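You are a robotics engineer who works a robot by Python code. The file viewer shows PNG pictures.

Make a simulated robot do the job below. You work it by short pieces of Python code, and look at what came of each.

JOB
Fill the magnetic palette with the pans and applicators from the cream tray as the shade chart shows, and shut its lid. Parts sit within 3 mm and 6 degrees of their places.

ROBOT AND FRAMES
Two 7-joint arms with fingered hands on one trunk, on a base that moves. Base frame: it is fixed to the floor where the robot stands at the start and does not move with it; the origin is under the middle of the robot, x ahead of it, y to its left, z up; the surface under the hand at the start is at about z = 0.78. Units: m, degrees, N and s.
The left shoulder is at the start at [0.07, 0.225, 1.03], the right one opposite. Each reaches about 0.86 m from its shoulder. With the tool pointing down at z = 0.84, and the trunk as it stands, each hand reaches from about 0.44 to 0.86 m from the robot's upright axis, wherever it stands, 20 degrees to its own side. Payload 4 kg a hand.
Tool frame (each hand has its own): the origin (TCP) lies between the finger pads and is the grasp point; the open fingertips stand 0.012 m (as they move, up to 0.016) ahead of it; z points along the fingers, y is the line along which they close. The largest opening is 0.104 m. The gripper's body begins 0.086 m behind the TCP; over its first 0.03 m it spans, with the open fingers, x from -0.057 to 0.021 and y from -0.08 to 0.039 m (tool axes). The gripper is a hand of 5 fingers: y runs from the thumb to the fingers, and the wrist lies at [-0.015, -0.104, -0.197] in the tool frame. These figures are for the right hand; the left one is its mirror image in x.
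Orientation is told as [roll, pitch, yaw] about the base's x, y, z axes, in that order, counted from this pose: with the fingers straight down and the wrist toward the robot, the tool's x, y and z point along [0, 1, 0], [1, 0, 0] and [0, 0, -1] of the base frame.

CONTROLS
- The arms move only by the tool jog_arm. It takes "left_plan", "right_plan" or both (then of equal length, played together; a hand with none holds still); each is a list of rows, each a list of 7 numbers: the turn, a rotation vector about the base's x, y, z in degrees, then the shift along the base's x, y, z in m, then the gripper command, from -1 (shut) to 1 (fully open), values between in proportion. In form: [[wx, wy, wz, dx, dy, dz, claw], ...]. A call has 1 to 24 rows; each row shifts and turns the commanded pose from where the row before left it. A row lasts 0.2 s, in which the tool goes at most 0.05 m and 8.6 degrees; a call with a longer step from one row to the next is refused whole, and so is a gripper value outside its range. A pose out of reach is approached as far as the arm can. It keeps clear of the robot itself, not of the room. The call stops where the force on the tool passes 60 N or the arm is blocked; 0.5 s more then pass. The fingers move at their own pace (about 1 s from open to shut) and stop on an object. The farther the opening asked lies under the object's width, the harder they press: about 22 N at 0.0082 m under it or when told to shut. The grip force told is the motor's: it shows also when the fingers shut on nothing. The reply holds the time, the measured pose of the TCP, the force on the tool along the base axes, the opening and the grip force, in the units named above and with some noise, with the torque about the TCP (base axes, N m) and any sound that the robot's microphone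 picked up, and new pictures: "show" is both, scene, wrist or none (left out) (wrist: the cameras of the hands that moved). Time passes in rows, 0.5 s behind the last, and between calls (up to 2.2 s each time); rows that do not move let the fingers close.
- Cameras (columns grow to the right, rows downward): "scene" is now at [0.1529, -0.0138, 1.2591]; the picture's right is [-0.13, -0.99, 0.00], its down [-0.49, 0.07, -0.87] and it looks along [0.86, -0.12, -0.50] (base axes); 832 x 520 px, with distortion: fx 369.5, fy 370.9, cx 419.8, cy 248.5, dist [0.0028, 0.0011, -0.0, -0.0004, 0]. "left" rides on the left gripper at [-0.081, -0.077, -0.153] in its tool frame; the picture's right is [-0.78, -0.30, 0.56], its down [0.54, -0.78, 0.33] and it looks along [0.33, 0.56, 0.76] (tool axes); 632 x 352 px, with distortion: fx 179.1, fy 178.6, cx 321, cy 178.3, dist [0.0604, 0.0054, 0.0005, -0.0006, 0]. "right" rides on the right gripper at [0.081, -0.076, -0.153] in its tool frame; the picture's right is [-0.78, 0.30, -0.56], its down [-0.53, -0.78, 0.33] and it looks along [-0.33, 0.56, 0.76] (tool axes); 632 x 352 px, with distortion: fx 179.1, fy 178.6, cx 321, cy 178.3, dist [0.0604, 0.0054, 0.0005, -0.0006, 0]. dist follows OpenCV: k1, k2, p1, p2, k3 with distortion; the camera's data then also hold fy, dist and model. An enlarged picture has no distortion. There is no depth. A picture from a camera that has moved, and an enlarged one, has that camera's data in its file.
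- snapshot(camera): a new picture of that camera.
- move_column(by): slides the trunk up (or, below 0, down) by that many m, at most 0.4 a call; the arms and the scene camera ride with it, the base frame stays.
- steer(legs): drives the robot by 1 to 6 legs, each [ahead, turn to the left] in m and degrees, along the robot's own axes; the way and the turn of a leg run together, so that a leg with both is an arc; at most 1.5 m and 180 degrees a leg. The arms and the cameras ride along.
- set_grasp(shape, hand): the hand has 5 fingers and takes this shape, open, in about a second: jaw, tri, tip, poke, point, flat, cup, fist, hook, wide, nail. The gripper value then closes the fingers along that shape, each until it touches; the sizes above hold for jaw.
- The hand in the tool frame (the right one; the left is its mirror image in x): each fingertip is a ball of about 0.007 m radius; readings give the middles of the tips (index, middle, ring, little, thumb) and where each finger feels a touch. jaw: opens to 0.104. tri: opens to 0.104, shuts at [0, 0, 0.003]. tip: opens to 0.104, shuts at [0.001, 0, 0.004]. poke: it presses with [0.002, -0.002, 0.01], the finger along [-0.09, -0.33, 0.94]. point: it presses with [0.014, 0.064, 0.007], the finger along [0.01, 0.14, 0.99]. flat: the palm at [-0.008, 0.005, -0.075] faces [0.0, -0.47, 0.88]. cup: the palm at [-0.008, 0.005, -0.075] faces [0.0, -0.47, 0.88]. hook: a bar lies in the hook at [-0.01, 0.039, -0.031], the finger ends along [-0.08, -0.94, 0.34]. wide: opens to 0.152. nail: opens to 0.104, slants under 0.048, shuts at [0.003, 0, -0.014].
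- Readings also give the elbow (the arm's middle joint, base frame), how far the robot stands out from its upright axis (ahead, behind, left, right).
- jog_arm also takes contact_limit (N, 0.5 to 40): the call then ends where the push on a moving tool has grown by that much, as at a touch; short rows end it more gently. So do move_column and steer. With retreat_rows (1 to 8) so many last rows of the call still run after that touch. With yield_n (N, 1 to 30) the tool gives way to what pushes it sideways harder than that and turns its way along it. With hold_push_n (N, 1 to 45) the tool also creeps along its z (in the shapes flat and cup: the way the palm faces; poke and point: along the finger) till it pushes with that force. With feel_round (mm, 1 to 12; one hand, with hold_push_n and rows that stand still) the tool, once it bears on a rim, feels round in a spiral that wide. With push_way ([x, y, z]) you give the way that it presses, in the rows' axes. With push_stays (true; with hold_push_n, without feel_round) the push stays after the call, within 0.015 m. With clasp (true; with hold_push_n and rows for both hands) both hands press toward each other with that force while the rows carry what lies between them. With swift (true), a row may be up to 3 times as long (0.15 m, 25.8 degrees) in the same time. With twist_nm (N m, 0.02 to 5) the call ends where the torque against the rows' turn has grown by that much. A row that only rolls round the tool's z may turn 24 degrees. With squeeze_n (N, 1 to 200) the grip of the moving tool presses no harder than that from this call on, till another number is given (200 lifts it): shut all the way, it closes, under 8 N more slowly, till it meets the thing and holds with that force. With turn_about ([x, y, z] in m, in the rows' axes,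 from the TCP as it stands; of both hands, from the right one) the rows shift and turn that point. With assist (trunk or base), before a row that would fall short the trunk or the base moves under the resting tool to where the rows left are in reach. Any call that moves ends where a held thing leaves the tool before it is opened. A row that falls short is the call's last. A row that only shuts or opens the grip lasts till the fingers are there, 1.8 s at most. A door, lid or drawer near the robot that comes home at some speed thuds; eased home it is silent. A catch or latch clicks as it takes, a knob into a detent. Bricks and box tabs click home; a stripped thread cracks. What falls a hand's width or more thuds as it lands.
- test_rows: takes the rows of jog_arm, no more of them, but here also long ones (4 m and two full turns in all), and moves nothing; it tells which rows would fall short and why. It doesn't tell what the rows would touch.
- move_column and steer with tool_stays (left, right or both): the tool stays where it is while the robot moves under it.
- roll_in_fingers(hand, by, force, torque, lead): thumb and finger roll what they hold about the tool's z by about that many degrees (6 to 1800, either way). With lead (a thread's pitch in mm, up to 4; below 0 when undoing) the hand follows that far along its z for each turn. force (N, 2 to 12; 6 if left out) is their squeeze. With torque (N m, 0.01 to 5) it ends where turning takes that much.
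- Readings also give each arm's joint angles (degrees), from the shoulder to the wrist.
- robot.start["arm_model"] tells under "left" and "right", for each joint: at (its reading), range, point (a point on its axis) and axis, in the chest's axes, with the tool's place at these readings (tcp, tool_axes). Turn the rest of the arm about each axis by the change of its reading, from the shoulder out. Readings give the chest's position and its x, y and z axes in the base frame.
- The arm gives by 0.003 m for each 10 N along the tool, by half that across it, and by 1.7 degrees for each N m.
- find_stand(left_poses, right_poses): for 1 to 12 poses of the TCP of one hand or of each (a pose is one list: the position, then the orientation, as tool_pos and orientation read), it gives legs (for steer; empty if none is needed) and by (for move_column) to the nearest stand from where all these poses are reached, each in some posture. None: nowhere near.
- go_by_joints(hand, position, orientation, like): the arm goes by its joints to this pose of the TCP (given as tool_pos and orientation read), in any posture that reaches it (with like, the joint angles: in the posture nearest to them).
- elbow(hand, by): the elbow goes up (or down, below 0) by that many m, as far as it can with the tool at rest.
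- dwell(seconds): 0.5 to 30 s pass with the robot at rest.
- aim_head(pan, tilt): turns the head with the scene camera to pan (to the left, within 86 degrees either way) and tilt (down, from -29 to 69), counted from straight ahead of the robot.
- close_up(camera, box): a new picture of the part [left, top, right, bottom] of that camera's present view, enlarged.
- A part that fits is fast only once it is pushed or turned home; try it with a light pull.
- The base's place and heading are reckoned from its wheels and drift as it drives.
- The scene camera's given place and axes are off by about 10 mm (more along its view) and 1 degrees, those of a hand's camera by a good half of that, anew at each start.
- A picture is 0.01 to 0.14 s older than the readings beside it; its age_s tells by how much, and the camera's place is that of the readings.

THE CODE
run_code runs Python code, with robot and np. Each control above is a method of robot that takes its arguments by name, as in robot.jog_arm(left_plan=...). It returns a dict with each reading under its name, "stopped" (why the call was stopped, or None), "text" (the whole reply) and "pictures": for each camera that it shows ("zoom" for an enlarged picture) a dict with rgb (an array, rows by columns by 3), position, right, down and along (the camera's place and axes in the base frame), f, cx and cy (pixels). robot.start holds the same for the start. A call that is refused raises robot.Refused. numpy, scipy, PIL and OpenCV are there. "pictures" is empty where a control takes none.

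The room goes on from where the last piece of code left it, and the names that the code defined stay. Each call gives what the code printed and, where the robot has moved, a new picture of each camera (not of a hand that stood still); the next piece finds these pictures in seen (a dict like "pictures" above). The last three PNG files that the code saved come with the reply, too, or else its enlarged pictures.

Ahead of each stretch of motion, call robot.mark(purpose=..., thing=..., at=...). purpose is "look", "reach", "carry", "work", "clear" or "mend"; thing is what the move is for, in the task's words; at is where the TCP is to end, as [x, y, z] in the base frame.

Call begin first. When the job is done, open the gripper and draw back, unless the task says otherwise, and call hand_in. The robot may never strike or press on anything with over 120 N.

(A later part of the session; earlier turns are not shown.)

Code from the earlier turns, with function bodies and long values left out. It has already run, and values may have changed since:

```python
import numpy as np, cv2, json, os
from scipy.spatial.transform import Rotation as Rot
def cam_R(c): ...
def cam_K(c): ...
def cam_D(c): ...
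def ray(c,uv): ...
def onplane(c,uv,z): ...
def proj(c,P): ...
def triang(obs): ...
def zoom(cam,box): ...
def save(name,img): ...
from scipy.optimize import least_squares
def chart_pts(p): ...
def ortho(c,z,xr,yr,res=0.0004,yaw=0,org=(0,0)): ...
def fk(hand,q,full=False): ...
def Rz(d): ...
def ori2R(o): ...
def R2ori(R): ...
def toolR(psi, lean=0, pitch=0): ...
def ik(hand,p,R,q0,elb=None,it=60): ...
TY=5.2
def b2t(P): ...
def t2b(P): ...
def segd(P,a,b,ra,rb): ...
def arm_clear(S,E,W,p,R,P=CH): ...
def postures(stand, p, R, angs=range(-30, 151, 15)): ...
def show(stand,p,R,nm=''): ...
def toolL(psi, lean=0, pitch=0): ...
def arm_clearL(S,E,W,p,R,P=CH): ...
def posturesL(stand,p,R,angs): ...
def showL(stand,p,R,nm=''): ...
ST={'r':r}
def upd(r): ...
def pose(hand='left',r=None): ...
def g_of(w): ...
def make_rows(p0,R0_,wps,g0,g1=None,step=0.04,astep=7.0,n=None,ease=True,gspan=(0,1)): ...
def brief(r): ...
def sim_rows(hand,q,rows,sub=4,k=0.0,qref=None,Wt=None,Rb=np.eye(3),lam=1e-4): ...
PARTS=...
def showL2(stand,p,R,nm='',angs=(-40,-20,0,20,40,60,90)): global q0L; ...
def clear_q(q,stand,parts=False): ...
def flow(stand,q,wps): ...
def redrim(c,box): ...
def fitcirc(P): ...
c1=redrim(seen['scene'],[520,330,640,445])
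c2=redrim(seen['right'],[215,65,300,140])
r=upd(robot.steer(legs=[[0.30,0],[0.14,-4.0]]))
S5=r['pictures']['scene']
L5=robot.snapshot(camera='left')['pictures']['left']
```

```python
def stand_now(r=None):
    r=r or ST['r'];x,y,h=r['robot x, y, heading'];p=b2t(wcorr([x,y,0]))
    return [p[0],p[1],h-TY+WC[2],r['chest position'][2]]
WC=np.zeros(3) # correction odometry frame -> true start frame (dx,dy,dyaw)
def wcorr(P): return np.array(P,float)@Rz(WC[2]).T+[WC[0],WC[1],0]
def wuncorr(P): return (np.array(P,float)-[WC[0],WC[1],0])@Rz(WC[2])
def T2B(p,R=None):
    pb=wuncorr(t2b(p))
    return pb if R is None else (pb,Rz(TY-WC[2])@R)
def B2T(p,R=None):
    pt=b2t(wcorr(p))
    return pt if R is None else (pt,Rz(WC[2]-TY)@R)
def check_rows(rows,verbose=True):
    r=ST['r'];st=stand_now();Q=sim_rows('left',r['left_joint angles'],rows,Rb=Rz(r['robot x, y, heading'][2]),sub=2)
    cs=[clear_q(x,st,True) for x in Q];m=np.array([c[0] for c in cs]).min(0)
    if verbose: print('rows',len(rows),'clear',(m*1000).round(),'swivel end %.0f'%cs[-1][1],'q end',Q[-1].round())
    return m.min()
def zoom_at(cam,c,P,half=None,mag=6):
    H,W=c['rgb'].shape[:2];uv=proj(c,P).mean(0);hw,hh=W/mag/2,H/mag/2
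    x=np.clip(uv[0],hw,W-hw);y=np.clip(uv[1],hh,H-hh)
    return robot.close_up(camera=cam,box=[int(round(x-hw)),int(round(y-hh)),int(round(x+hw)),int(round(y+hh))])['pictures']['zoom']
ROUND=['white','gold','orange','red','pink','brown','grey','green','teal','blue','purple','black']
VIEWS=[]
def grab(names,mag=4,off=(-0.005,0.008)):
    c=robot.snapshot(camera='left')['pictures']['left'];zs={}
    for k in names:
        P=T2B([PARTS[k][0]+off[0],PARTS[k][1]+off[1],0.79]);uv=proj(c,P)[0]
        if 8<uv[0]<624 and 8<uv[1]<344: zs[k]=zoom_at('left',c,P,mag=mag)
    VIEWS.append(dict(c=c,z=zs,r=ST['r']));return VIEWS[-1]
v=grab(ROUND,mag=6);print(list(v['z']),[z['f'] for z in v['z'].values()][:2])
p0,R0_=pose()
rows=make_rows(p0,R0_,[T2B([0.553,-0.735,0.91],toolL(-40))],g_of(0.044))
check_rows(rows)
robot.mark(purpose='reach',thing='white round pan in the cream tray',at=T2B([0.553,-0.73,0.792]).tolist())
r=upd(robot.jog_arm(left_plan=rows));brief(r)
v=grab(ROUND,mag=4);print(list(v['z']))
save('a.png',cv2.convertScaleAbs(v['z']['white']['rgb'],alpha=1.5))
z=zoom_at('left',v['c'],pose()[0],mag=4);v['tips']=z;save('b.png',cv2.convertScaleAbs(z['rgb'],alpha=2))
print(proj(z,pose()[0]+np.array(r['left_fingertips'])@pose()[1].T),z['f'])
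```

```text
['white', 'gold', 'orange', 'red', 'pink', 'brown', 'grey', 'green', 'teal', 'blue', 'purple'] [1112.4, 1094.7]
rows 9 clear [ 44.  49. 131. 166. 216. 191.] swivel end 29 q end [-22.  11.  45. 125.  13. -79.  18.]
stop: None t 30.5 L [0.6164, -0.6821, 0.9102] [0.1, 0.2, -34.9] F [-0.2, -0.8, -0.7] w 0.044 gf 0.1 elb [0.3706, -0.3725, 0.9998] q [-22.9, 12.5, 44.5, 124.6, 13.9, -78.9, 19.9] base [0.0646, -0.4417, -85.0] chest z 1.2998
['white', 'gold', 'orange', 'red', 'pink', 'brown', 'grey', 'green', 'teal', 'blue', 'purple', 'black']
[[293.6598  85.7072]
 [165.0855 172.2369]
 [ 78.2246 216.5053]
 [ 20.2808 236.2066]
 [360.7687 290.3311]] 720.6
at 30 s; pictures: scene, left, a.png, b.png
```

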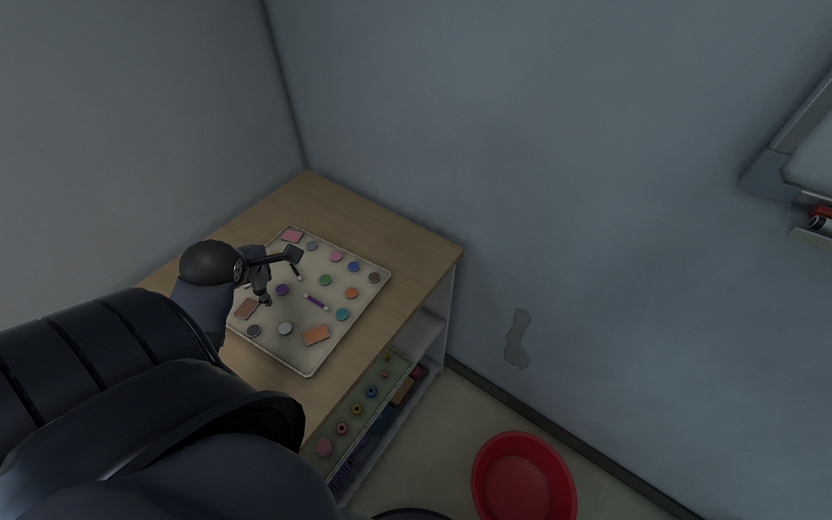

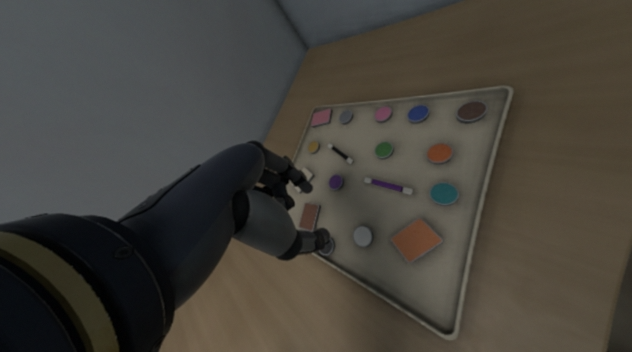

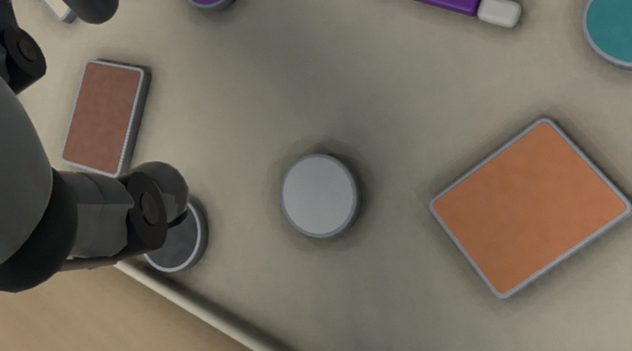

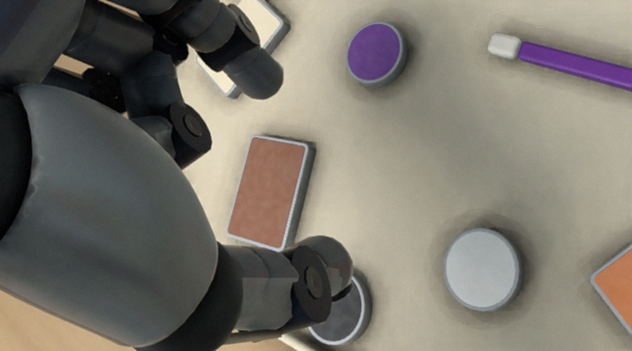

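```python
from scipy.ndimage import map_coordinates, gaussian_filter, gaussian_filter1d
CAL=np.zeros(6)  # translation in camera axes (m), rotation vector in camera axes (rad)
def cc(c,cal=None):
    cal=CAL if cal is None else cal
    R=cam_R(c);d=dict(c);d['position']=np.array(c['position'])+R@cal[:3];R2=R@Rot.from_rotvec(cal[3:]).as_matrix()
    d['right'],d['down'],d['along']=R2.T;return d
def sample(c,P,sig=0.7):
    uv=proj(c,P.reshape(-1,3));im=c.setdefault('_f',gaussian_filter(c['rgb'].astype(np.float32),(sig,sig,0)))
    out=np.stack([map_coordinates(im[...,k],[uv[:,1],uv[:,0]],order=1,mode='constant',cval=np.nan) for k in range(3)],-1)
    return out.reshape(P.shape[:-1]+(3,))
def ransac_circle(P,r0,tol,rtol=0.0015,n=300):
    rng=np.random.default_rng(0);best=None
    for i in range(n):
        if len(P)<6: return None
        idx=rng.choice(len(P),3,replace=False)
        try: c,rr=fitcirc(P[idx])
        except Exception: continue
        if not abs(rr-r0)<rtol: continue
        inl=np.abs(np.linalg.norm(P[:,:2]-c,axis=1)-rr)<tol
        if best is None or inl.sum()>best.sum(): best=inl
    if best is None or best.sum()<6: return None
    for it in range(2):
        c,rr=fitcirc(P[best]);best=np.abs(np.linalg.norm(P[:,:2]-c,axis=1)-rr)<tol
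    return c,rr,best
def disc_edges(c,ctr,z,r0=0.0135,rr=(0.006,0.022),tol=0.00025,col=None):
    # edge of the powder disc: first strong change of colour going outward
    ctr=np.array(ctr[:2],float)
    for it in range(3):
        A=np.radians(np.arange(0,360,5));rad=np.arange(rr[0],rr[1],0.0001) if it==0 else np.arange(r0-0.004,r0+0.003,0.00005)
        P=np.stack([ctr[0]+np.outer(np.cos(A),rad),ctr[1]+np.outer(np.sin(A),rad),np.full((len(A),len(rad)),z)],-1)
        I=np.log(sample(c,P)+6);pts=[]
        for i in range(len(A)):
            if np.isnan(I[i]).any(): continue
            g=gaussian_filter1d(I[i],2 if it==0 else 4,axis=0,order=1);ch=g-g.mean(1,keepdims=True)*0.6
            m=np.linalg.norm(ch,axis=1);th=max(0.45*m.max(),1e-4)
            pk=[j for j in range(1,len(m)-1) if m[j]>th and m[j]>=m[j-1] and m[j]>m[j+1]]
            if pk: pts.append(P[i,pk[0]])
        pts=np.array(pts);res=ransac_circle(pts,r0,tol*(2 if it==0 else 1)) if len(pts)>6 else None
        if res is None: return None
        ctr=res[0]
    return dict(c=res[0],r=res[1],uv=proj(c,pts[res[2]]),n=int(res[2].sum()))
OBS=[]
for vi,v in enumerate(VIEWS):
    for k,z in v['z'].items():
        P=T2B([PARTS[k][0]-0.005,PARTS[k][1]+0.011,0.79])
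        e=disc_edges(z,P,0.79)
        if e: print(vi,k,B2T([*e['c'],0.79])[:2],round(e['r']*1000,2),e['n']);OBS.append((vi,k,z,e))
        else: print(vi,k,None)
```

```text
0 white [ 0.5542 -0.7252] 13.78 46
0 gold [ 0.7344 -0.8489] 13.59 68
0 orange [ 0.4993 -0.876 ] 13.58 72
0 red [ 0.7339 -0.6777] 13.65 72
0 pink [ 0.6005 -0.9443] 13.95 19
0 brown [ 0.4839 -0.941 ] 13.6 72
0 grey [ 0.6967 -0.9266] 12.34 14
0 green [ 0.5763 -0.8685] 13.63 72
0 teal [ 0.4782 -0.8218] 13.59 72
0 blue [ 0.5472 -0.9376] 13.61 72
0 purple [ 0.6399 -0.7903] 13.68 72
1 white [ 0.5519 -0.7215] 13.81 50
1 gold [ 0.7317 -0.8467] 13.57 69
1 orange [ 0.4965 -0.8719] 13.6 72
1 red [ 0.7279 -0.6877] 12.12 16
1 pink [ 0.6017 -0.9328] 13.81 72
1 brown [ 0.481  -0.9367] 13.59 72
1 grey [ 0.6805 -0.9251] 13.83 54
1 green [ 0.5732 -0.8651] 13.65 72
1 teal [ 0.4757 -0.8177] 13.58 72
1 blue [ 0.5441 -0.9338] 13.61 72
1 purple [ 0.6373 -0.7874] 13.67 72
1 black [ 0.6042 -0.6794] 13.55 37
at 30 s; pictures: none, as the robot has not moved
```

```python
GOOD=[o for o in OBS if o[3]['n']>=45]
def bundle(obs,tips=None,wt=1.0,verbose=True,x0=None):
    keys=sorted({o[1] for o in obs});vids=sorted({o[0] for o in obs})
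    pre=[]
    for vi,k,z,e in obs:
        uv=e['uv'][::3];n=np.c_[(uv[:,0]-z['cx'])/z['f'],(uv[:,1]-z['cy'])/z['f'],np.ones(len(uv))]
        pre.append((vids.index(vi),keys.index(k),np.array(z['position']),cam_R(z),n))
    c0=[np.mean([o[3]['c'] for o in obs if o[1]==k],0) for k in keys]
    x=np.r_[CAL,0.79,np.full(len(keys),0.0136),np.ravel(c0),np.zeros(6*len(vids))]
    nk=len(keys)
    def f(x):
        cal=x[:6];zz=x[6];rs=x[7:7+nk];C=x[7+nk:7+3*nk].reshape(-1,2);dv=x[7+3*nk:].reshape(-1,6);out=[]
        for vi,ki,p,R,n in pre:
            cl=cal+dv[vi];pp=p+R@cl[:3];d=n@(R@Rot.from_rotvec(cl[3:]).as_matrix()).T
            P=pp+d*((zz-pp[2])/d[:,2])[:,None]
            out.append((np.linalg.norm(P[:,:2]-C[ki],axis=1)-rs[ki])/0.0002)
        out.append(cal[:3]/0.006);out.append(cal[3:]/0.011)
        out.append((dv[:,:3]/0.0003).ravel());out.append((dv[:,3:]/0.001).ravel())
        if tips:
            for z,P,uv in tips: out.append((proj(cc(z,cal),P)[0]-uv)*wt)
        return np.concatenate(out)
    s_=least_squares(f,x,x_scale=0.001);cov=np.linalg.inv(s_.jac.T@s_.jac);sd=np.sqrt(np.diag(cov))
    if verbose:
        print('cal t mm',(s_.x[:3]*1e3).round(2),'+-',(sd[:3]*1e3).round(2),'rot deg',np.degrees(s_.x[3:6]).round(2),'+-',np.degrees(sd[3:6]).round(2),'z %.4f+-%.4f'%(s_.x[6],sd[6]),'r',(s_.x[7:7+nk]*1e3).round(2),'rms',np.sqrt(np.mean(s_.fun**2)).round(2))
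    return s_.x[:6],s_.x[6],dict(zip(keys,s_.x[7+nk:7+3*nk].reshape(-1,2)))
cal,zz,CC=bundle(GOOD)
zt=VIEWS[1]['tips'];tp=pose()[0]+np.array(ST['r']['left_fingertips'])@pose()[1].T
print(proj(cc(zt,cal),tp[[0,4]]))
z6=zoom_at('left',VIEWS[1]['c'],pose()[0]+pose()[1]@np.array([-0.008,0.027,0]),mag=6)
z7=zoom_at('left',VIEWS[1]['c'],pose()[0]+pose()[1]@np.array([-0.003,-0.03,0]),mag=6)
def draw_sphere(im,c,P,rad,col=(255,0,0),sc=1):
    d=P-c['position'];D=np.linalg.norm(d);d/=D;a=np.cross(d,[0,0,1.]);a/=np.linalg.norm(a);b=np.cross(d,a)
    A=np.radians(np.arange(0,360,10));pts=P+rad*(np.outer(np.cos(A),a)+np.outer(np.sin(A),b))
    for u in proj(c,pts): cv2.circle(im,(int(round(u[0]*sc)),int(round(u[1]*sc))),1,col,-1)
ims=[]
for z,i in ((z6,0),(z7,4)):
    im=cv2.resize(cv2.convertScaleAbs(z['rgb'],alpha=2.2),None,fx=1.5,fy=1.5,interpolation=cv2.INTER_CUBIC);draw_sphere(im,cc(z,cal),tp[i],0.007,sc=1.5);ims.append(im)
save('a.png',np.vstack(ims))
```

```text
cal t mm [ 5.33  3.01 -5.32] +- [4.61 3.79 4.93] rot deg [-0.26  0.48 -0.39] +- [0.27 0.19 0.37] z 0.7917+-0.0062 r [13.46 13.49 13.32 13.47 13.64 13.48 13.65 13.47 13.4  13.48 13.63] rms 0.34
[[269.5756  70.5254]
 [329.8176 266.6875]]
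at 30 s; pictures: a.png
```

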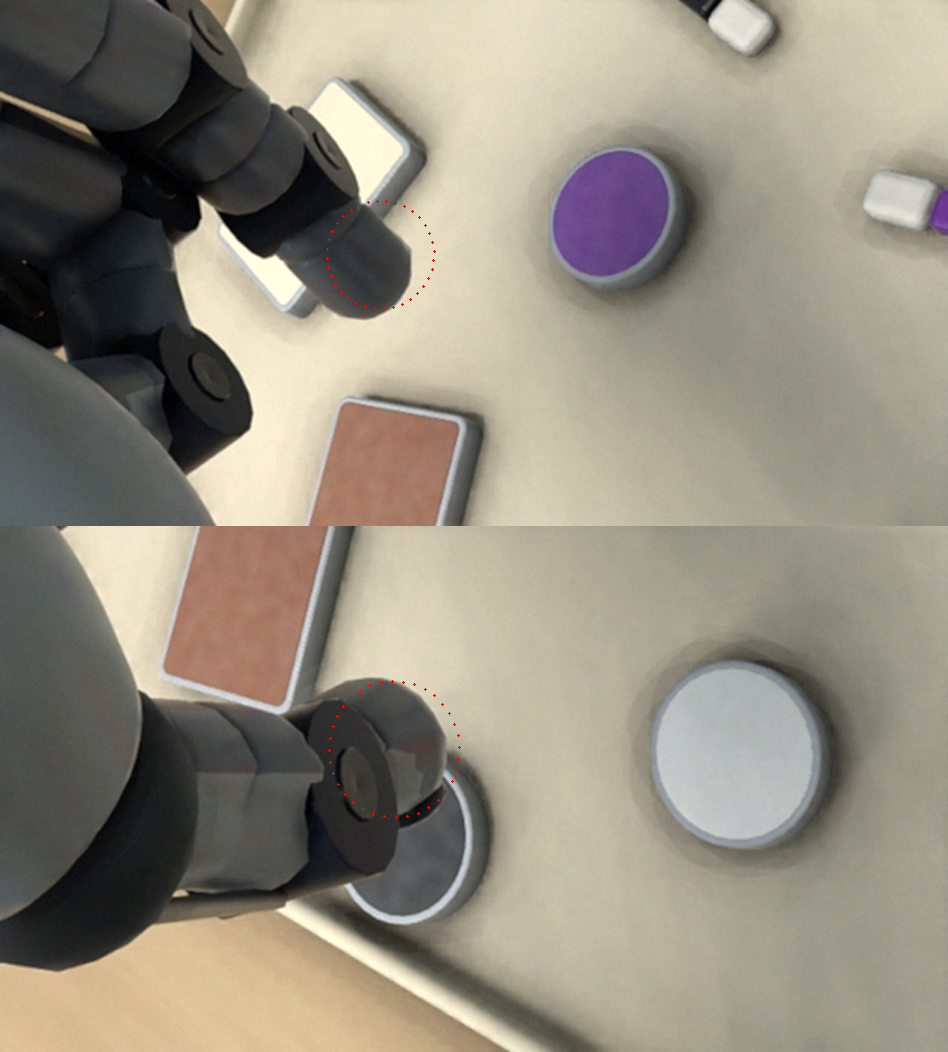

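```python
TIPS=[(z6,tp[0],np.array([239,178.])),(z7,tp[4],np.array([254,146.]))]
cal,zz,CC=bundle(GOOD,TIPS,wt=0.2)
print([proj(cc(z,cal),P)[0]-uv for z,P,uv in TIPS],CC['white'],B2T([*CC['white'],0])[:2])
CAL=cal.copy()
p0,R0_=pose()
Rw=T2B([0,0,0],toolL(-40))[1]
rows=make_rows(p0,R0_,[(np.r_[CC['white'],zz+0.03],Rw)],g_of(0.044),step=0.035)
check_rows(rows)
r=upd(robot.jog_arm(left_plan=rows));brief(r);print(r['left_fingertips'])
v=grab(ROUND,mag=3.5);print(list(v['z']))
for k,z in v['z'].items():
    if k not in CC: continue
    e=disc_edges(cc(z),CC[k],zz)
    if e:
        print(k,(e['c']-CC[k])*1000,round(e['r']*1000,2),e['n'])
        if e['n']>=45: GOOD.append((2,k,z,e))
cal,zz,CC=bundle(GOOD,TIPS,wt=0.2);print(CC['white'],pose()[0])
save('a.png',cv2.convertScaleAbs(v['z']['white']['rgb'],alpha=1.8))
```

```text
cal t mm [ 7.07  2.63 -7.41] +- [0.68 0.74 3.01] rot deg [-0.09  0.58 -0.23] +- [0.12 0.12 0.14] z 0.7932+-0.0032 r [13.44 13.47 13.29 13.44 13.61 13.45 13.62 13.44 13.36 13.45 13.6 ] rms 0.35
[array([ 4.543 , -3.7502]), array([-3.2632,  3.6777])] [ 0.6003 -0.6706] [ 0.5371 -0.7223]
rows 4 clear [ 94.  63. 106. 141. 214. 181.] swivel end 30 q end [-26.   5.  40. 115.   9. -62.  19.]
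stop: None t 31.8 L [0.6021, -0.6713, 0.8234] [0.2, -0.1, -34.8] F [-0.2, -0.3, -0.2] w 0.044 gf 0.1 elb [0.3644, -0.3287, 1.0194] q [-31.9, 13.0, 34.2, 115.2, 8.9, -60.2, 30.9] base [0.0646, -0.4417, -85.0] chest z 1.3
[[0.0, 0.0299, 0.0038], [0.0088, -0.0041, -0.0467], [0.0253, -0.0074, -0.0558], [0.0359, -0.0074, -0.0615], [0.0001, -0.0296, 0.0026]]
['white', 'gold', 'orange', 'red', 'pink', 'brown', 'grey', 'green', 'teal', 'blue', 'purple', 'black']
white [-3.3417  9.152 ] 12.3 14
gold [-3.5448  0.7405] 13.11 54
orange [-2.289   1.0072] 13.41 72
red [ 4.8121 -8.2952] 12.4 15
pink [-2.9075  1.3529] 13.54 71
brown [-2.2371  1.4137] 13.44 72
grey [-3.3129  1.2874] 13.54 59
green [-2.7214  0.9709] 13.4 72
teal [-2.086   0.7062] 13.41 72
blue [-2.5205  1.3832] 13.4 72
purple [-2.9921  0.4415] 13.38 72
cal t mm [ 6.91  2.67 -4.06] +- [0.64 0.72 2.54] rot deg [-0.26  0.55 -0.41] +- [0.1  0.1  0.13] z 0.7894+-0.0025 r [13.48 13.52 13.28 13.49 13.63 13.5  13.64 13.48 13.39 13.5  13.64] rms 0.39
[ 0.6016 -0.6699] [ 0.6021 -0.6713  0.8234]
at 32 s; pictures: scene, left, a.png
```

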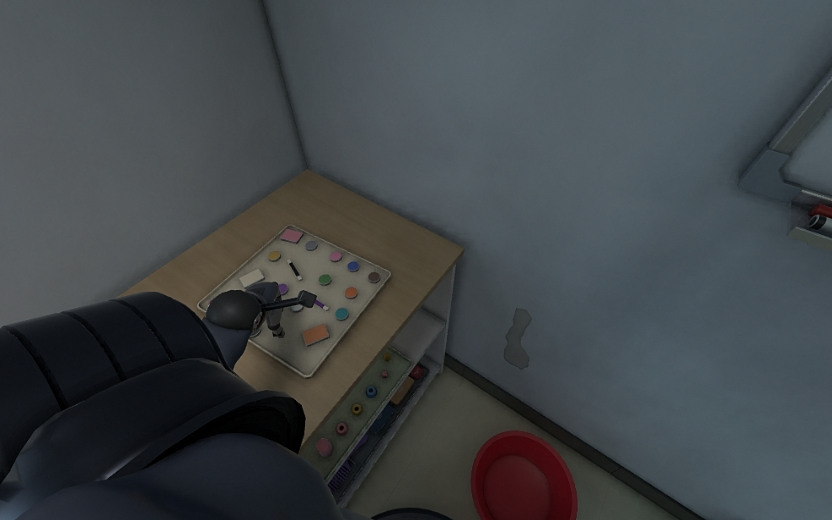

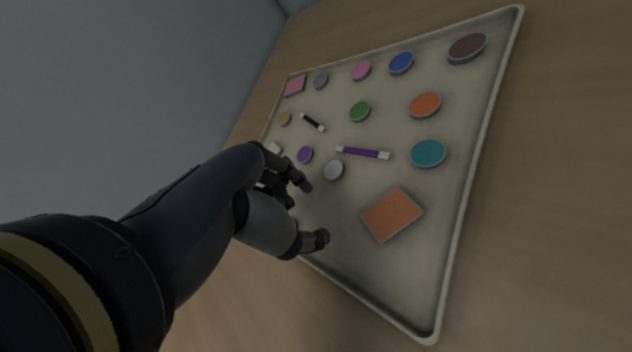

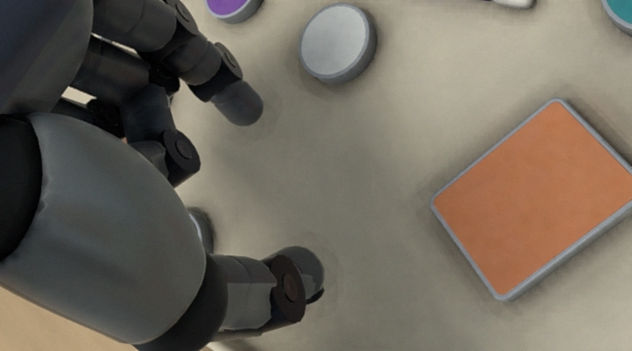

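```python
CAL=cal.copy()
print(r['text'])
c=VIEWS[2]['c']
zz2=zoom('left',[240,40,500,300])
a=cv2.convertScaleAbs(ortho(cc(zz2),0.7895,(0.40,0.80),(-1.0,-0.62),res=0.0005,yaw=TY),alpha=1.5)
b=cv2.convertScaleAbs(ortho(cc(VIEWS[1]['c']),0.7895,(0.40,0.80),(-1.0,-0.62),res=0.0005,yaw=TY),alpha=1.5)
save('a.png',np.hstack([b,a]))
zs=zoom('scene',[190,215,400,385]);save('b.png',cv2.convertScaleAbs(zs['rgb'],alpha=1.5))
```

```text
time: 31.8
left_tool_pos: [0.6021, -0.6713, 0.8234]
left_orientation: [0.2, -0.1, -34.8]
left_wrist_force: [-0.2, -0.3, -0.2]
left_torque: [0.02, -0.01, 0.01]
left_width: 0.044
left_finger_force: 0.1
left_shape: tip
left_fingertips: [[0.0, 0.0299, 0.0038], [0.0088, -0.0041, -0.0467], [0.0253, -0.0074, -0.0558], [0.0359, -0.0074, -0.0615], [0.0001, -0.0296, 0.0026]]
left_joint angles: [-31.9, 13.0, 34.2, 115.2, 8.9, -60.2, 30.9]
left_elbow: [0.3644, -0.3287, 1.0194]
right_tool_pos: [-0.282, -0.7222, 0.7204]
right_orientation: [-0.1, 0.0, -85.0]
right_wrist_force: [-0.3, 0.3, 0.0]
right_torque: [-0.02, 0.02, -0.02]
right_width: 0.1037
right_finger_force: 0.0
right_shape: jaw
right_fingertips: [[0.0059, 0.0583, 0.0028], [-0.0109, 0.0586, 0.0048], [-0.0281, 0.0591, -0.0003], [-0.0436, 0.0567, -0.0182], [0.0, -0.0585, 0.0018]]
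right_joint angles: [25.8, 72.2, -107.8, 105.3, -42.6, -43.9, 129.7]
right_elbow: [-0.4565, -0.6035, 1.1927]
left joints allow a turn about the tool's z of: [230.0, -230.0]
trunk travel left (down, up): [-0.795, 0.145]
robot x, y, heading: [0.0646, -0.4417, -85.0]
stands out: [0.325, 0.27, 0.571, 0.604]
chest position: [0.0661, -0.4415, 1.3]
chest axes: [[0.0886, -0.9961, -0.0001], [0.9961, 0.0886, 0.0002], [-0.0002, -0.0001, 1.0]]
head pan, tilt: [34.9, 47.9]
at 32 s; pictures: a.png, b.png
```

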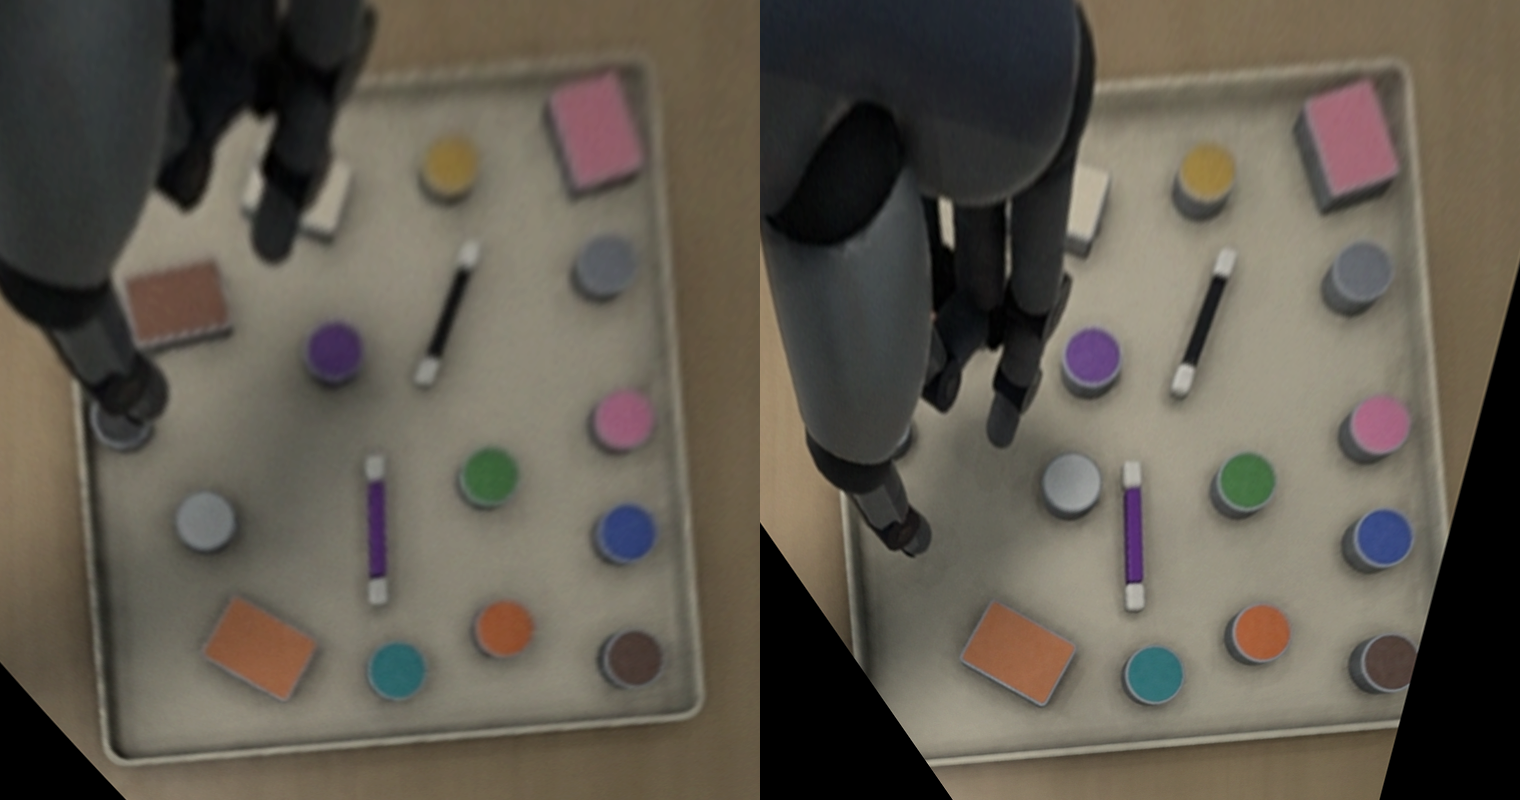

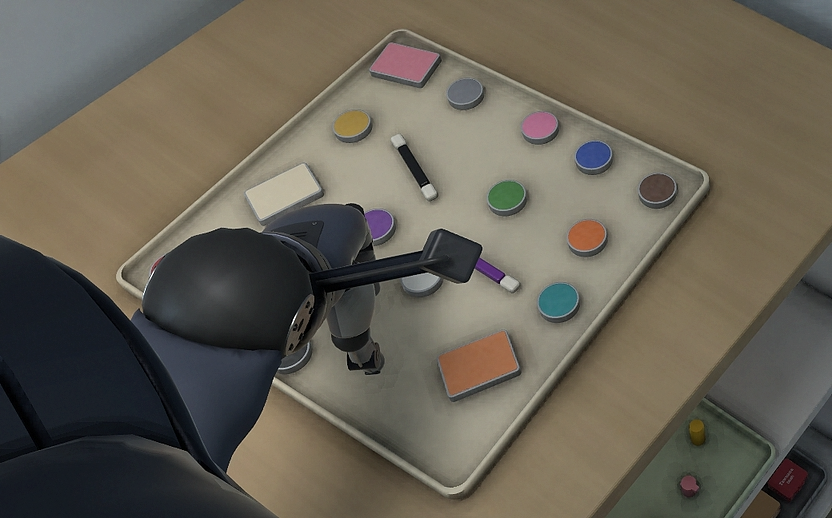

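```python
def find_disc(k,guess,z=None,mag=4,cam=None):
    z=ZP if z is None else z
    c=cam or robot.snapshot(camera='left')['pictures']['left']
    zm=zoom_at('left',cc(c),np.r_[guess[:2],z],mag=mag)
    e=disc_edges(cc(zm),guess,z)
    return e,zm
ZP=0.7894
e,zm=find_disc('white',T2B([0.558,-0.776,ZP]));print(e['c'],e['r'],e['n'],B2T([*e['c'],ZP]))
PARTS['white']=(0.563,-0.784,-20)+PARTS['white'][3:]
wc=e['c'].copy()
robot.mark(purpose='reach',thing='white round pan in the cream tray',at=[*wc,0.794])
p0,R0_=pose()
rows=make_rows(p0,R0_,[(np.r_[wc,0.812],T2B([0,0,0],toolL(-20))[1])],g_of(0.044),step=0.03,astep=6)
check_rows(rows)
r=upd(robot.jog_arm(left_plan=rows));brief(r)
e,zm=find_disc('white',wc);print(e['c'],e['r'],e['n'],'tool frame',pose()[1].T@(np.r_[e['c'],ZP]-pose()[0]))
save('a.png',cv2.convertScaleAbs(zm['rgb'],alpha=1.8))
v=grab([k for k in ROUND if k not in('white','red','black')],mag=3.5,off=(-0.02,0.012))
for k,z in v['z'].items():
    if k not in CC: continue
    e2=disc_edges(cc(z),CC[k],ZP)
    if e2:
        print(k,(e2['c']-CC[k])*1000,round(e2['r']*1000,2),e2['n'])
        if e2['n']>=45: GOOD.append((3,k,z,e2))
cal,zz,CC=bundle(GOOD,TIPS,wt=0.2)
```

```text
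[ 0.627  -0.7219] 0.013621160007033287 71 [ 0.559  -0.7758  0.7894]
rows 5 clear [ 95.  53. 115. 150. 220. 190.] swivel end 22 q end [-14.   9.  33. 106. -10. -71.  44.]
stop: None t 33.8 L [0.6268, -0.7209, 0.8109] [-0.3, 0.0, -14.7] F [-0.7, -0.7, 0.3] w 0.044 gf 0.0 elb [0.3698, -0.4119, 0.9884] q [-15.9, 12.3, 30.4, 105.9, -8.0, -71.3, 48.0] base [0.0646, -0.4417, -85.0] chest z 1.3
[ 0.6274 -0.7221] 0.013663405997227304 68 tool frame [-0.0009  0.0009  0.0215]
gold [-0.5845  0.1677] 13.32 71
orange [-0.7362 -0.1873] 13.57 72
pink [-0.6945  0.0079] 13.67 72
brown [-0.6764 -0.1808] 13.6 72
grey [-0.6812  0.1106] 13.71 60
green [-0.7112 -0.0731] 13.56 72
teal [-0.7334 -0.1889] 13.55 72
blue [-0.6437 -0.0793] 13.57 72
purple [-0.6039  0.2653] 13.64 35
cal t mm [ 6.78  2.36 -4.3 ] +- [0.62 0.61 1.46] rot deg [-0.2   0.66 -0.29] +- [0.08 0.08 0.11] z 0.7899+-0.0015 r [13.48 13.53 13.27 13.48 13.63 13.5  13.63 13.45 13.37 13.5  13.63] rms 0.39
at 34 s; pictures: scene, left, a.png
```

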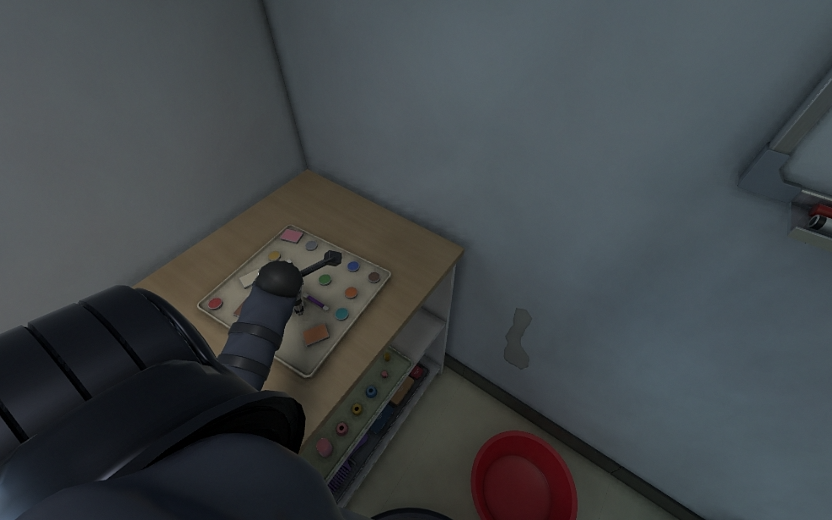

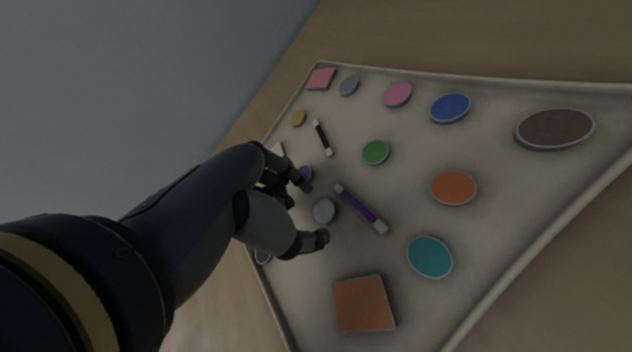

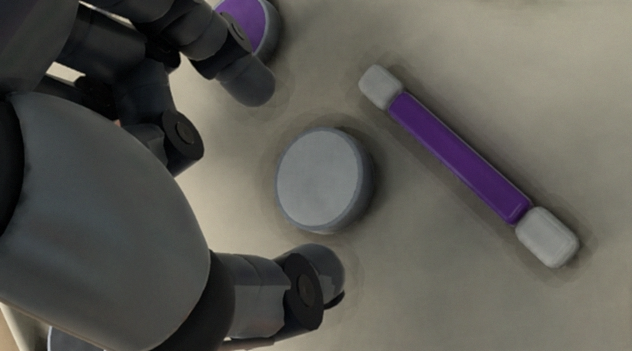

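```python
CAL=cal.copy();ZP=zz
e=disc_edges(cc(zm),e['c'],ZP);wc=e['c'];p0,R0_=pose();d=wc-p0[:2];print(d)
g=g_of(0.044)
rows=[[0,0,0,d[0]*0.6,d[1]*0.6,-0.005,g],[0,0,0,d[0]*0.4,d[1]*0.4,-0.005,g]]+[[0,0,0,0,0,-0.003,g]]*2+[[0,0,0,0,0,-0.002,g]]*4
r=upd(robot.jog_arm(left_plan=rows,contact_limit=2.5));print(r['text'][:900])
e,zm=find_disc('white',wc,mag=6);print(e and (e['c'],e['r'],e['n'],'tool frame',pose()[1].T@(np.r_[e['c'],ZP]-pose()[0])))
save('a.png',cv2.resize(cv2.convertScaleAbs(zm['rgb'],alpha=2),None,fx=1.5,fy=1.5))
```

```text
[ 0.0006 -0.0018]
time: 35.4
left_tool_pos: [0.6267, -0.722, 0.797]
left_orientation: [-0.3, 0.0, -14.7]
left_wrist_force: [0.2, -0.4, 0.6]
left_torque: [-0.03, 0.0, -0.02]
left_width: 0.044
left_finger_force: 0.1
left_shape: tip
left_fingertips: [[0.0, 0.0299, 0.0038], [0.0088, -0.0041, -0.0467], [0.0253, -0.0074, -0.0558], [0.0359, -0.0074, -0.0615], [0.0001, -0.0296, 0.0026]]
left_touch: [-, -, -, -, [-0.0042, -0.0341, 0.0117]]
left_joint angles: [-15.4, 11.8, 30.0, 103.2, -8.9, -68.9, 48.5]
left_elbow: [0.3675, -0.4159, 0.986]
right_tool_pos: [-0.2819, -0.7221, 0.7203]
right_orientation: [-0.2, 0.0, -85.0]
right_wrist_force: [0.5, -0.4, 0.4]
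right_torque: [0.03, 0.02, -0.02]
right_width: 0.1037
right_finger_force: 0.0
right_shape: jaw
right_fingertips: [[0.0059, 0.0583, 0.0028], [-0.0109, 0.0586, 0.0048], [-0.0281, 0.0591, -0.0003], [-0.0436, 0.0567, -0.0182], [0.0, -0.0585, 0.0018]]
right_joint angle
(array([ 0.6276, -0.7231]), np.float64(0.013632448742177868), 65, 'tool frame', array([-0.0008,  0.0012,  0.0071]))
at 35 s; pictures: scene, left, a.png
```

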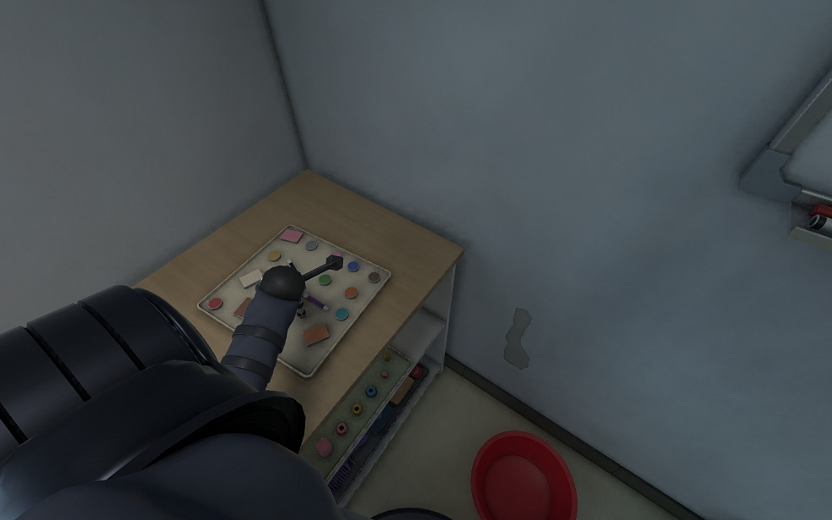

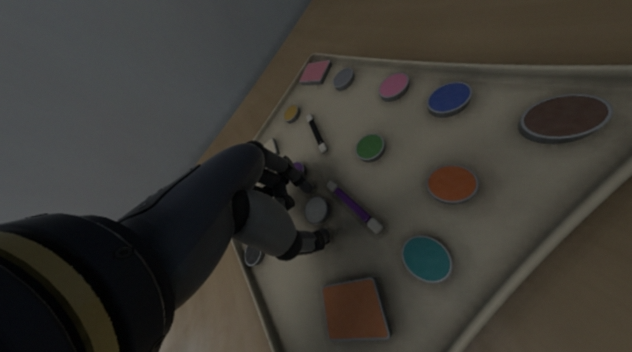

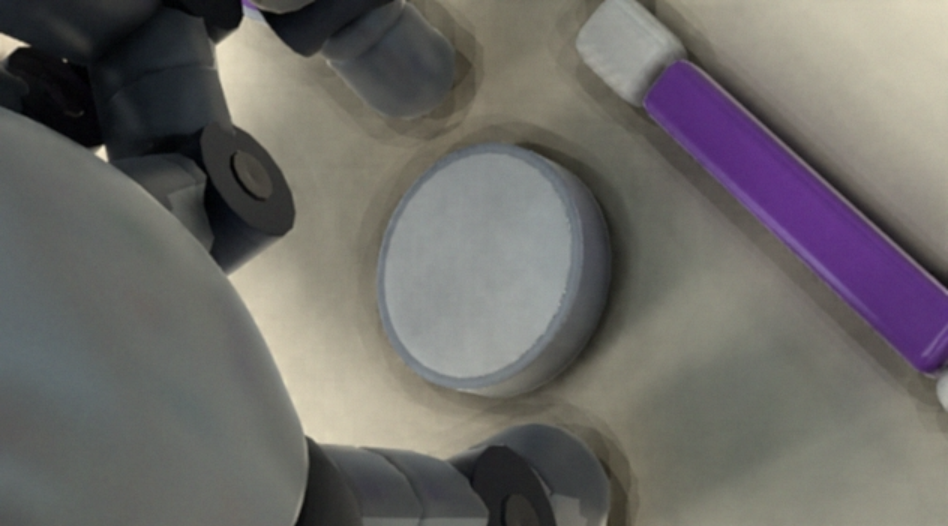

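```python
print(r['stopped'])
def draw_circ(im,c,ctr,z,rad,col,sc=1,n=60):
    A=np.linspace(0,2*np.pi,n,endpoint=False);P=np.c_[ctr[0]+rad*np.cos(A),ctr[1]+rad*np.sin(A),np.full(n,z)]
    for u in proj(c,P): cv2.circle(im,(int(round((u[0]+.5)*sc-.5)),int(round((u[1]+.5)*sc-.5))),1,col,-1)
sc=3
im=cv2.resize(cv2.convertScaleAbs(zm['rgb'],alpha=2.3),None,fx=sc,fy=sc,interpolation=cv2.INTER_CUBIC)
draw_circ(im,cc(zm),e['c'],ZP,0.015,(255,0,0),sc)
draw_circ(im,cc(zm),e['c'],ZP-0.006,0.015,(0,255,0),sc)
draw_circ(im,cc(zm),e['c'],ZP-0.008,0.015,(0,0,255),sc)
save('a.png',im[200:900,650:1400])
zb=zoom('left',[500,70,632,170]);eb=disc_edges(cc(zb),CC['brown'],ZP);print(eb['c']-CC['brown'],eb['r'],zb['f'])
im=cv2.resize(cv2.convertScaleAbs(zb['rgb'],alpha=2.3),None,fx=2,fy=2,interpolation=cv2.INTER_CUBIC)
for dz,col in ((0,(255,0,0)),(0.006,(0,255,0)),(0.008,(0,0,255))): draw_circ(im,cc(zb),eb['c'],ZP-dz,0.015,col,2)
save('b.png',im)
```

```text
stopped in row 5 (left hand): the force on the tool changed by as much as was asked; the commanded pose now lies on the row's line, as far along as the tool got
[-0.0001 -0.0005] 0.013618079283097804 672.2
at 35 s; pictures: a.png, b.png
```

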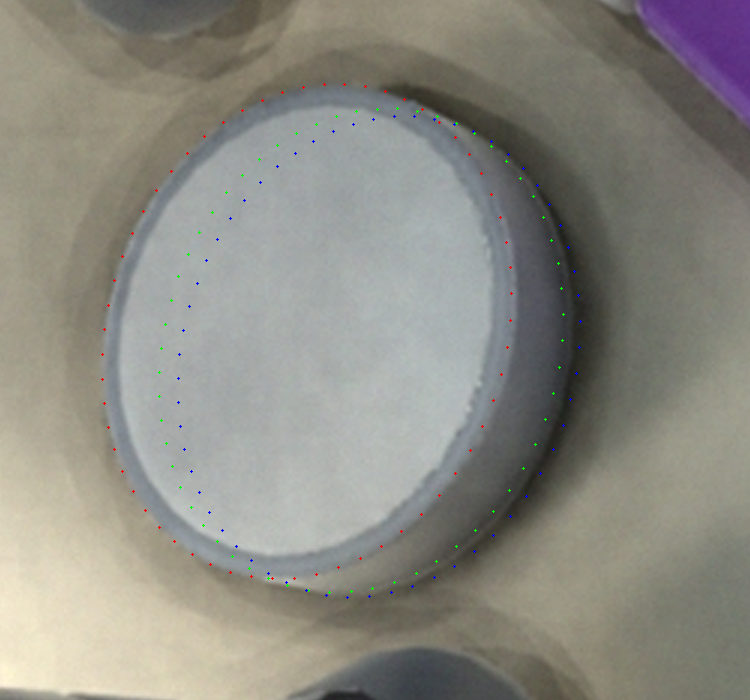

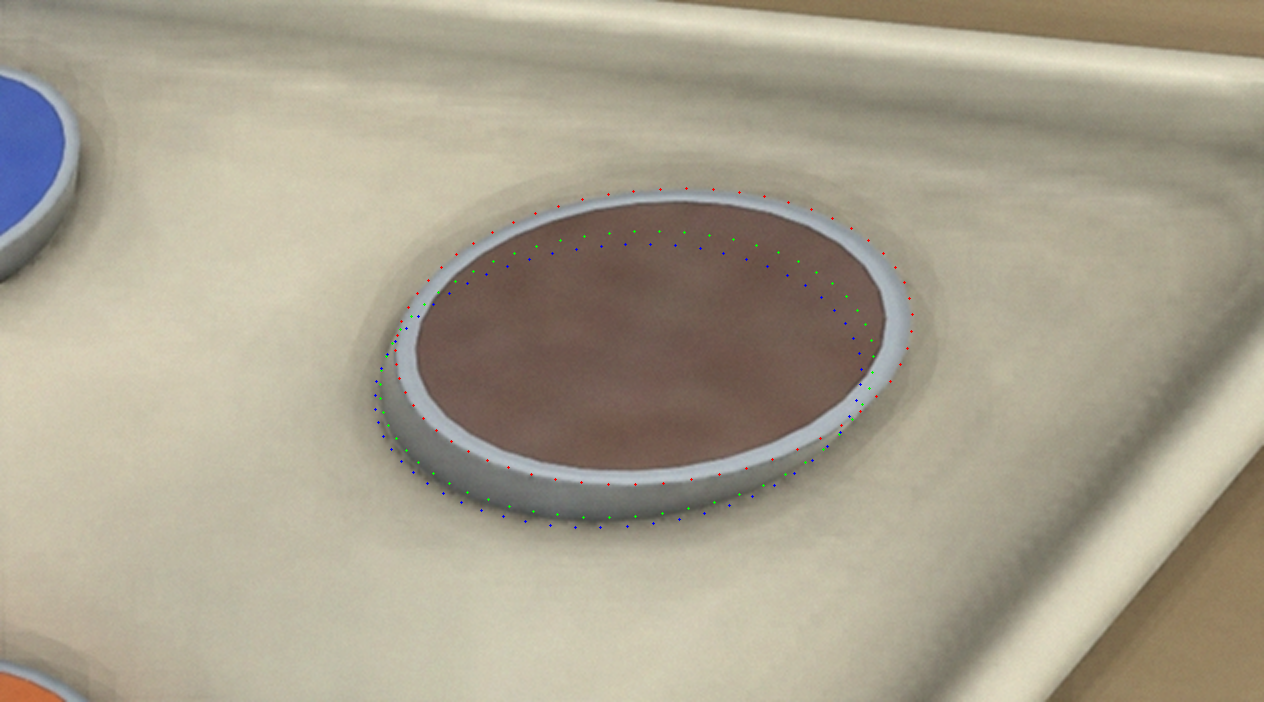

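```python
import inspect
def bundle2(obs,tips,zfix,wt=0.2,zs=0.0005):
    keys=sorted({o[1] for o in obs});vids=sorted({o[0] for o in obs});pre=[]
    for vi,k,z,e in obs:
        uv=e['uv'][::3];n=np.c_[(uv[:,0]-z['cx'])/z['f'],(uv[:,1]-z['cy'])/z['f'],np.ones(len(uv))]
        pre.append((vids.index(vi),keys.index(k),np.array(z['position']),cam_R(z),n))
    c0=[np.mean([o[3]['c'] for o in obs if o[1]==k],0) for k in keys];nk=len(keys)
    x=np.r_[CAL,zfix,np.full(nk,0.0136),np.ravel(c0),np.zeros(6*len(vids))]
    def f(x):
        cal=x[:6];zz=x[6];rs=x[7:7+nk];C=x[7+nk:7+3*nk].reshape(-1,2);dv=x[7+3*nk:].reshape(-1,6);out=[]
        for vi,ki,p,R,n in pre:
            cl=cal+dv[vi];pp=p+R@cl[:3];d=n@(R@Rot.from_rotvec(cl[3:]).as_matrix()).T
            P=pp+d*((zz-pp[2])/d[:,2])[:,None]
            out.append((np.linalg.norm(P[:,:2]-C[ki],axis=1)-rs[ki])/0.0002)
        out+= [cal[:3]/0.006,cal[3:]/0.011,(dv[:,:3]/0.0003).ravel(),(dv[:,3:]/0.001).ravel(),[(zz-zfix)/zs]]
        for z,P,uv in tips: out.append((proj(cc(z,cal),P)[0]-uv)*wt)
        return np.concatenate(out)
    s_=least_squares(f,x,x_scale=0.001);sd=np.sqrt(np.diag(np.linalg.inv(s_.jac.T@s_.jac)))
    print('cal t mm',(s_.x[:3]*1e3).round(2),'+-',(sd[:3]*1e3).round(2),'rot deg',np.degrees(s_.x[3:6]).round(2),'+-',np.degrees(sd[3:6]).round(2),'z %.4f'%s_.x[6],'r',(s_.x[7:7+nk]*1e3).round(2),'rms',np.sqrt(np.mean(s_.fun**2)).round(2),'dv',(s_.x[7+3*nk:].reshape(-1,6)*1e3).round(2))
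    return s_.x[:6],s_.x[6],dict(zip(keys,s_.x[7+nk:7+3*nk].reshape(-1,2)))
v=grab([k for k in ROUND if k not in('white','red','black','purple')],mag=3.5,off=(-0.02,0.012))
for k,z in v['z'].items():
    e2=disc_edges(cc(z),CC[k],ZP)
    if e2 and e2['n']>=45: GOOD.append((4,k,z,e2))
CAL,ZP,CC=bundle2(GOOD,TIPS,0.7923)
e=disc_edges(cc(zm),e['c'],ZP);off=pose()[1].T@(np.r_[e['c'],ZP]-pose()[0]);print('offset',off,e['r'])
robot.mark(purpose='reach',thing='white round pan in the cream tray',at=[*e['c'],0.797])
d=e['c']-pose()[0][:2]
rows=[[0,0,0,d[0],d[1],0.0003,g_of(0.036)],[0,0,0,0,0,0,g_of(0.02)],[0,0,0,0,0,0,g_of(0.02)]]
r=upd(robot.jog_arm(left_plan=rows,squeeze_n=6));brief(r);print(r['left_fingertips'],r.get('left_touch'))
zm1=zoom_at('left',cc(r['pictures'].get('left') or robot.snapshot(camera='left')['pictures']['left']),np.r_[e['c'],ZP],mag=6)
save('a.png',cv2.resize(cv2.convertScaleAbs(zm1['rgb'],alpha=2),None,fx=1.5,fy=1.5))
```

```text
cal t mm [ 6.01  1.94 -5.95] +- [0.47 0.52 0.59] rot deg [-0.15  0.68 -0.26] +- [0.07 0.07 0.1 ] z 0.7920 r [13.49 13.53 13.27 13.48 13.64 13.51 13.62 13.44 13.36 13.5  13.61] rms 0.39 dv [[ 0.07 -0.09 -0.06  0.4   0.39 -0.05]
 [ 0.65  0.22 -0.22 -1.5   0.08 -0.46]
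 [-0.55 -0.6   0.13  0.53 -0.52 -0.12]
 [-0.18 -0.07  0.11  0.55  0.28  0.54]
 [-0.13  0.35  0.09  0.41 -0.51  0.07]]
offset [-0.0012  0.0008  0.005 ] 0.01361342416302859
stop: None t 36.5 L [0.6293, -0.7234, 0.797] [-0.3, 0.0, -14.7] F [-0.2, 0.0, -0.2] w 0.0312 gf 5.6 elb [0.3692, -0.4174, 0.9842] q [-15.2, 12.0, 30.0, 103.0, -8.9, -69.0, 48.5] base [0.0646, -0.4417, -85.0] chest z 1.3
[[0.0002, 0.0201, 0.003], [0.0092, -0.0038, -0.0544], [0.0252, -0.0066, -0.0632], [0.0349, -0.0076, -0.0671], [-0.0001, -0.021, 0.0017]] [[0.0004, 0.0147, 0.0026], None, None, None, [-0.0003, -0.0156, 0.0048]]
at 36 s; pictures: scene, left, a.png
```

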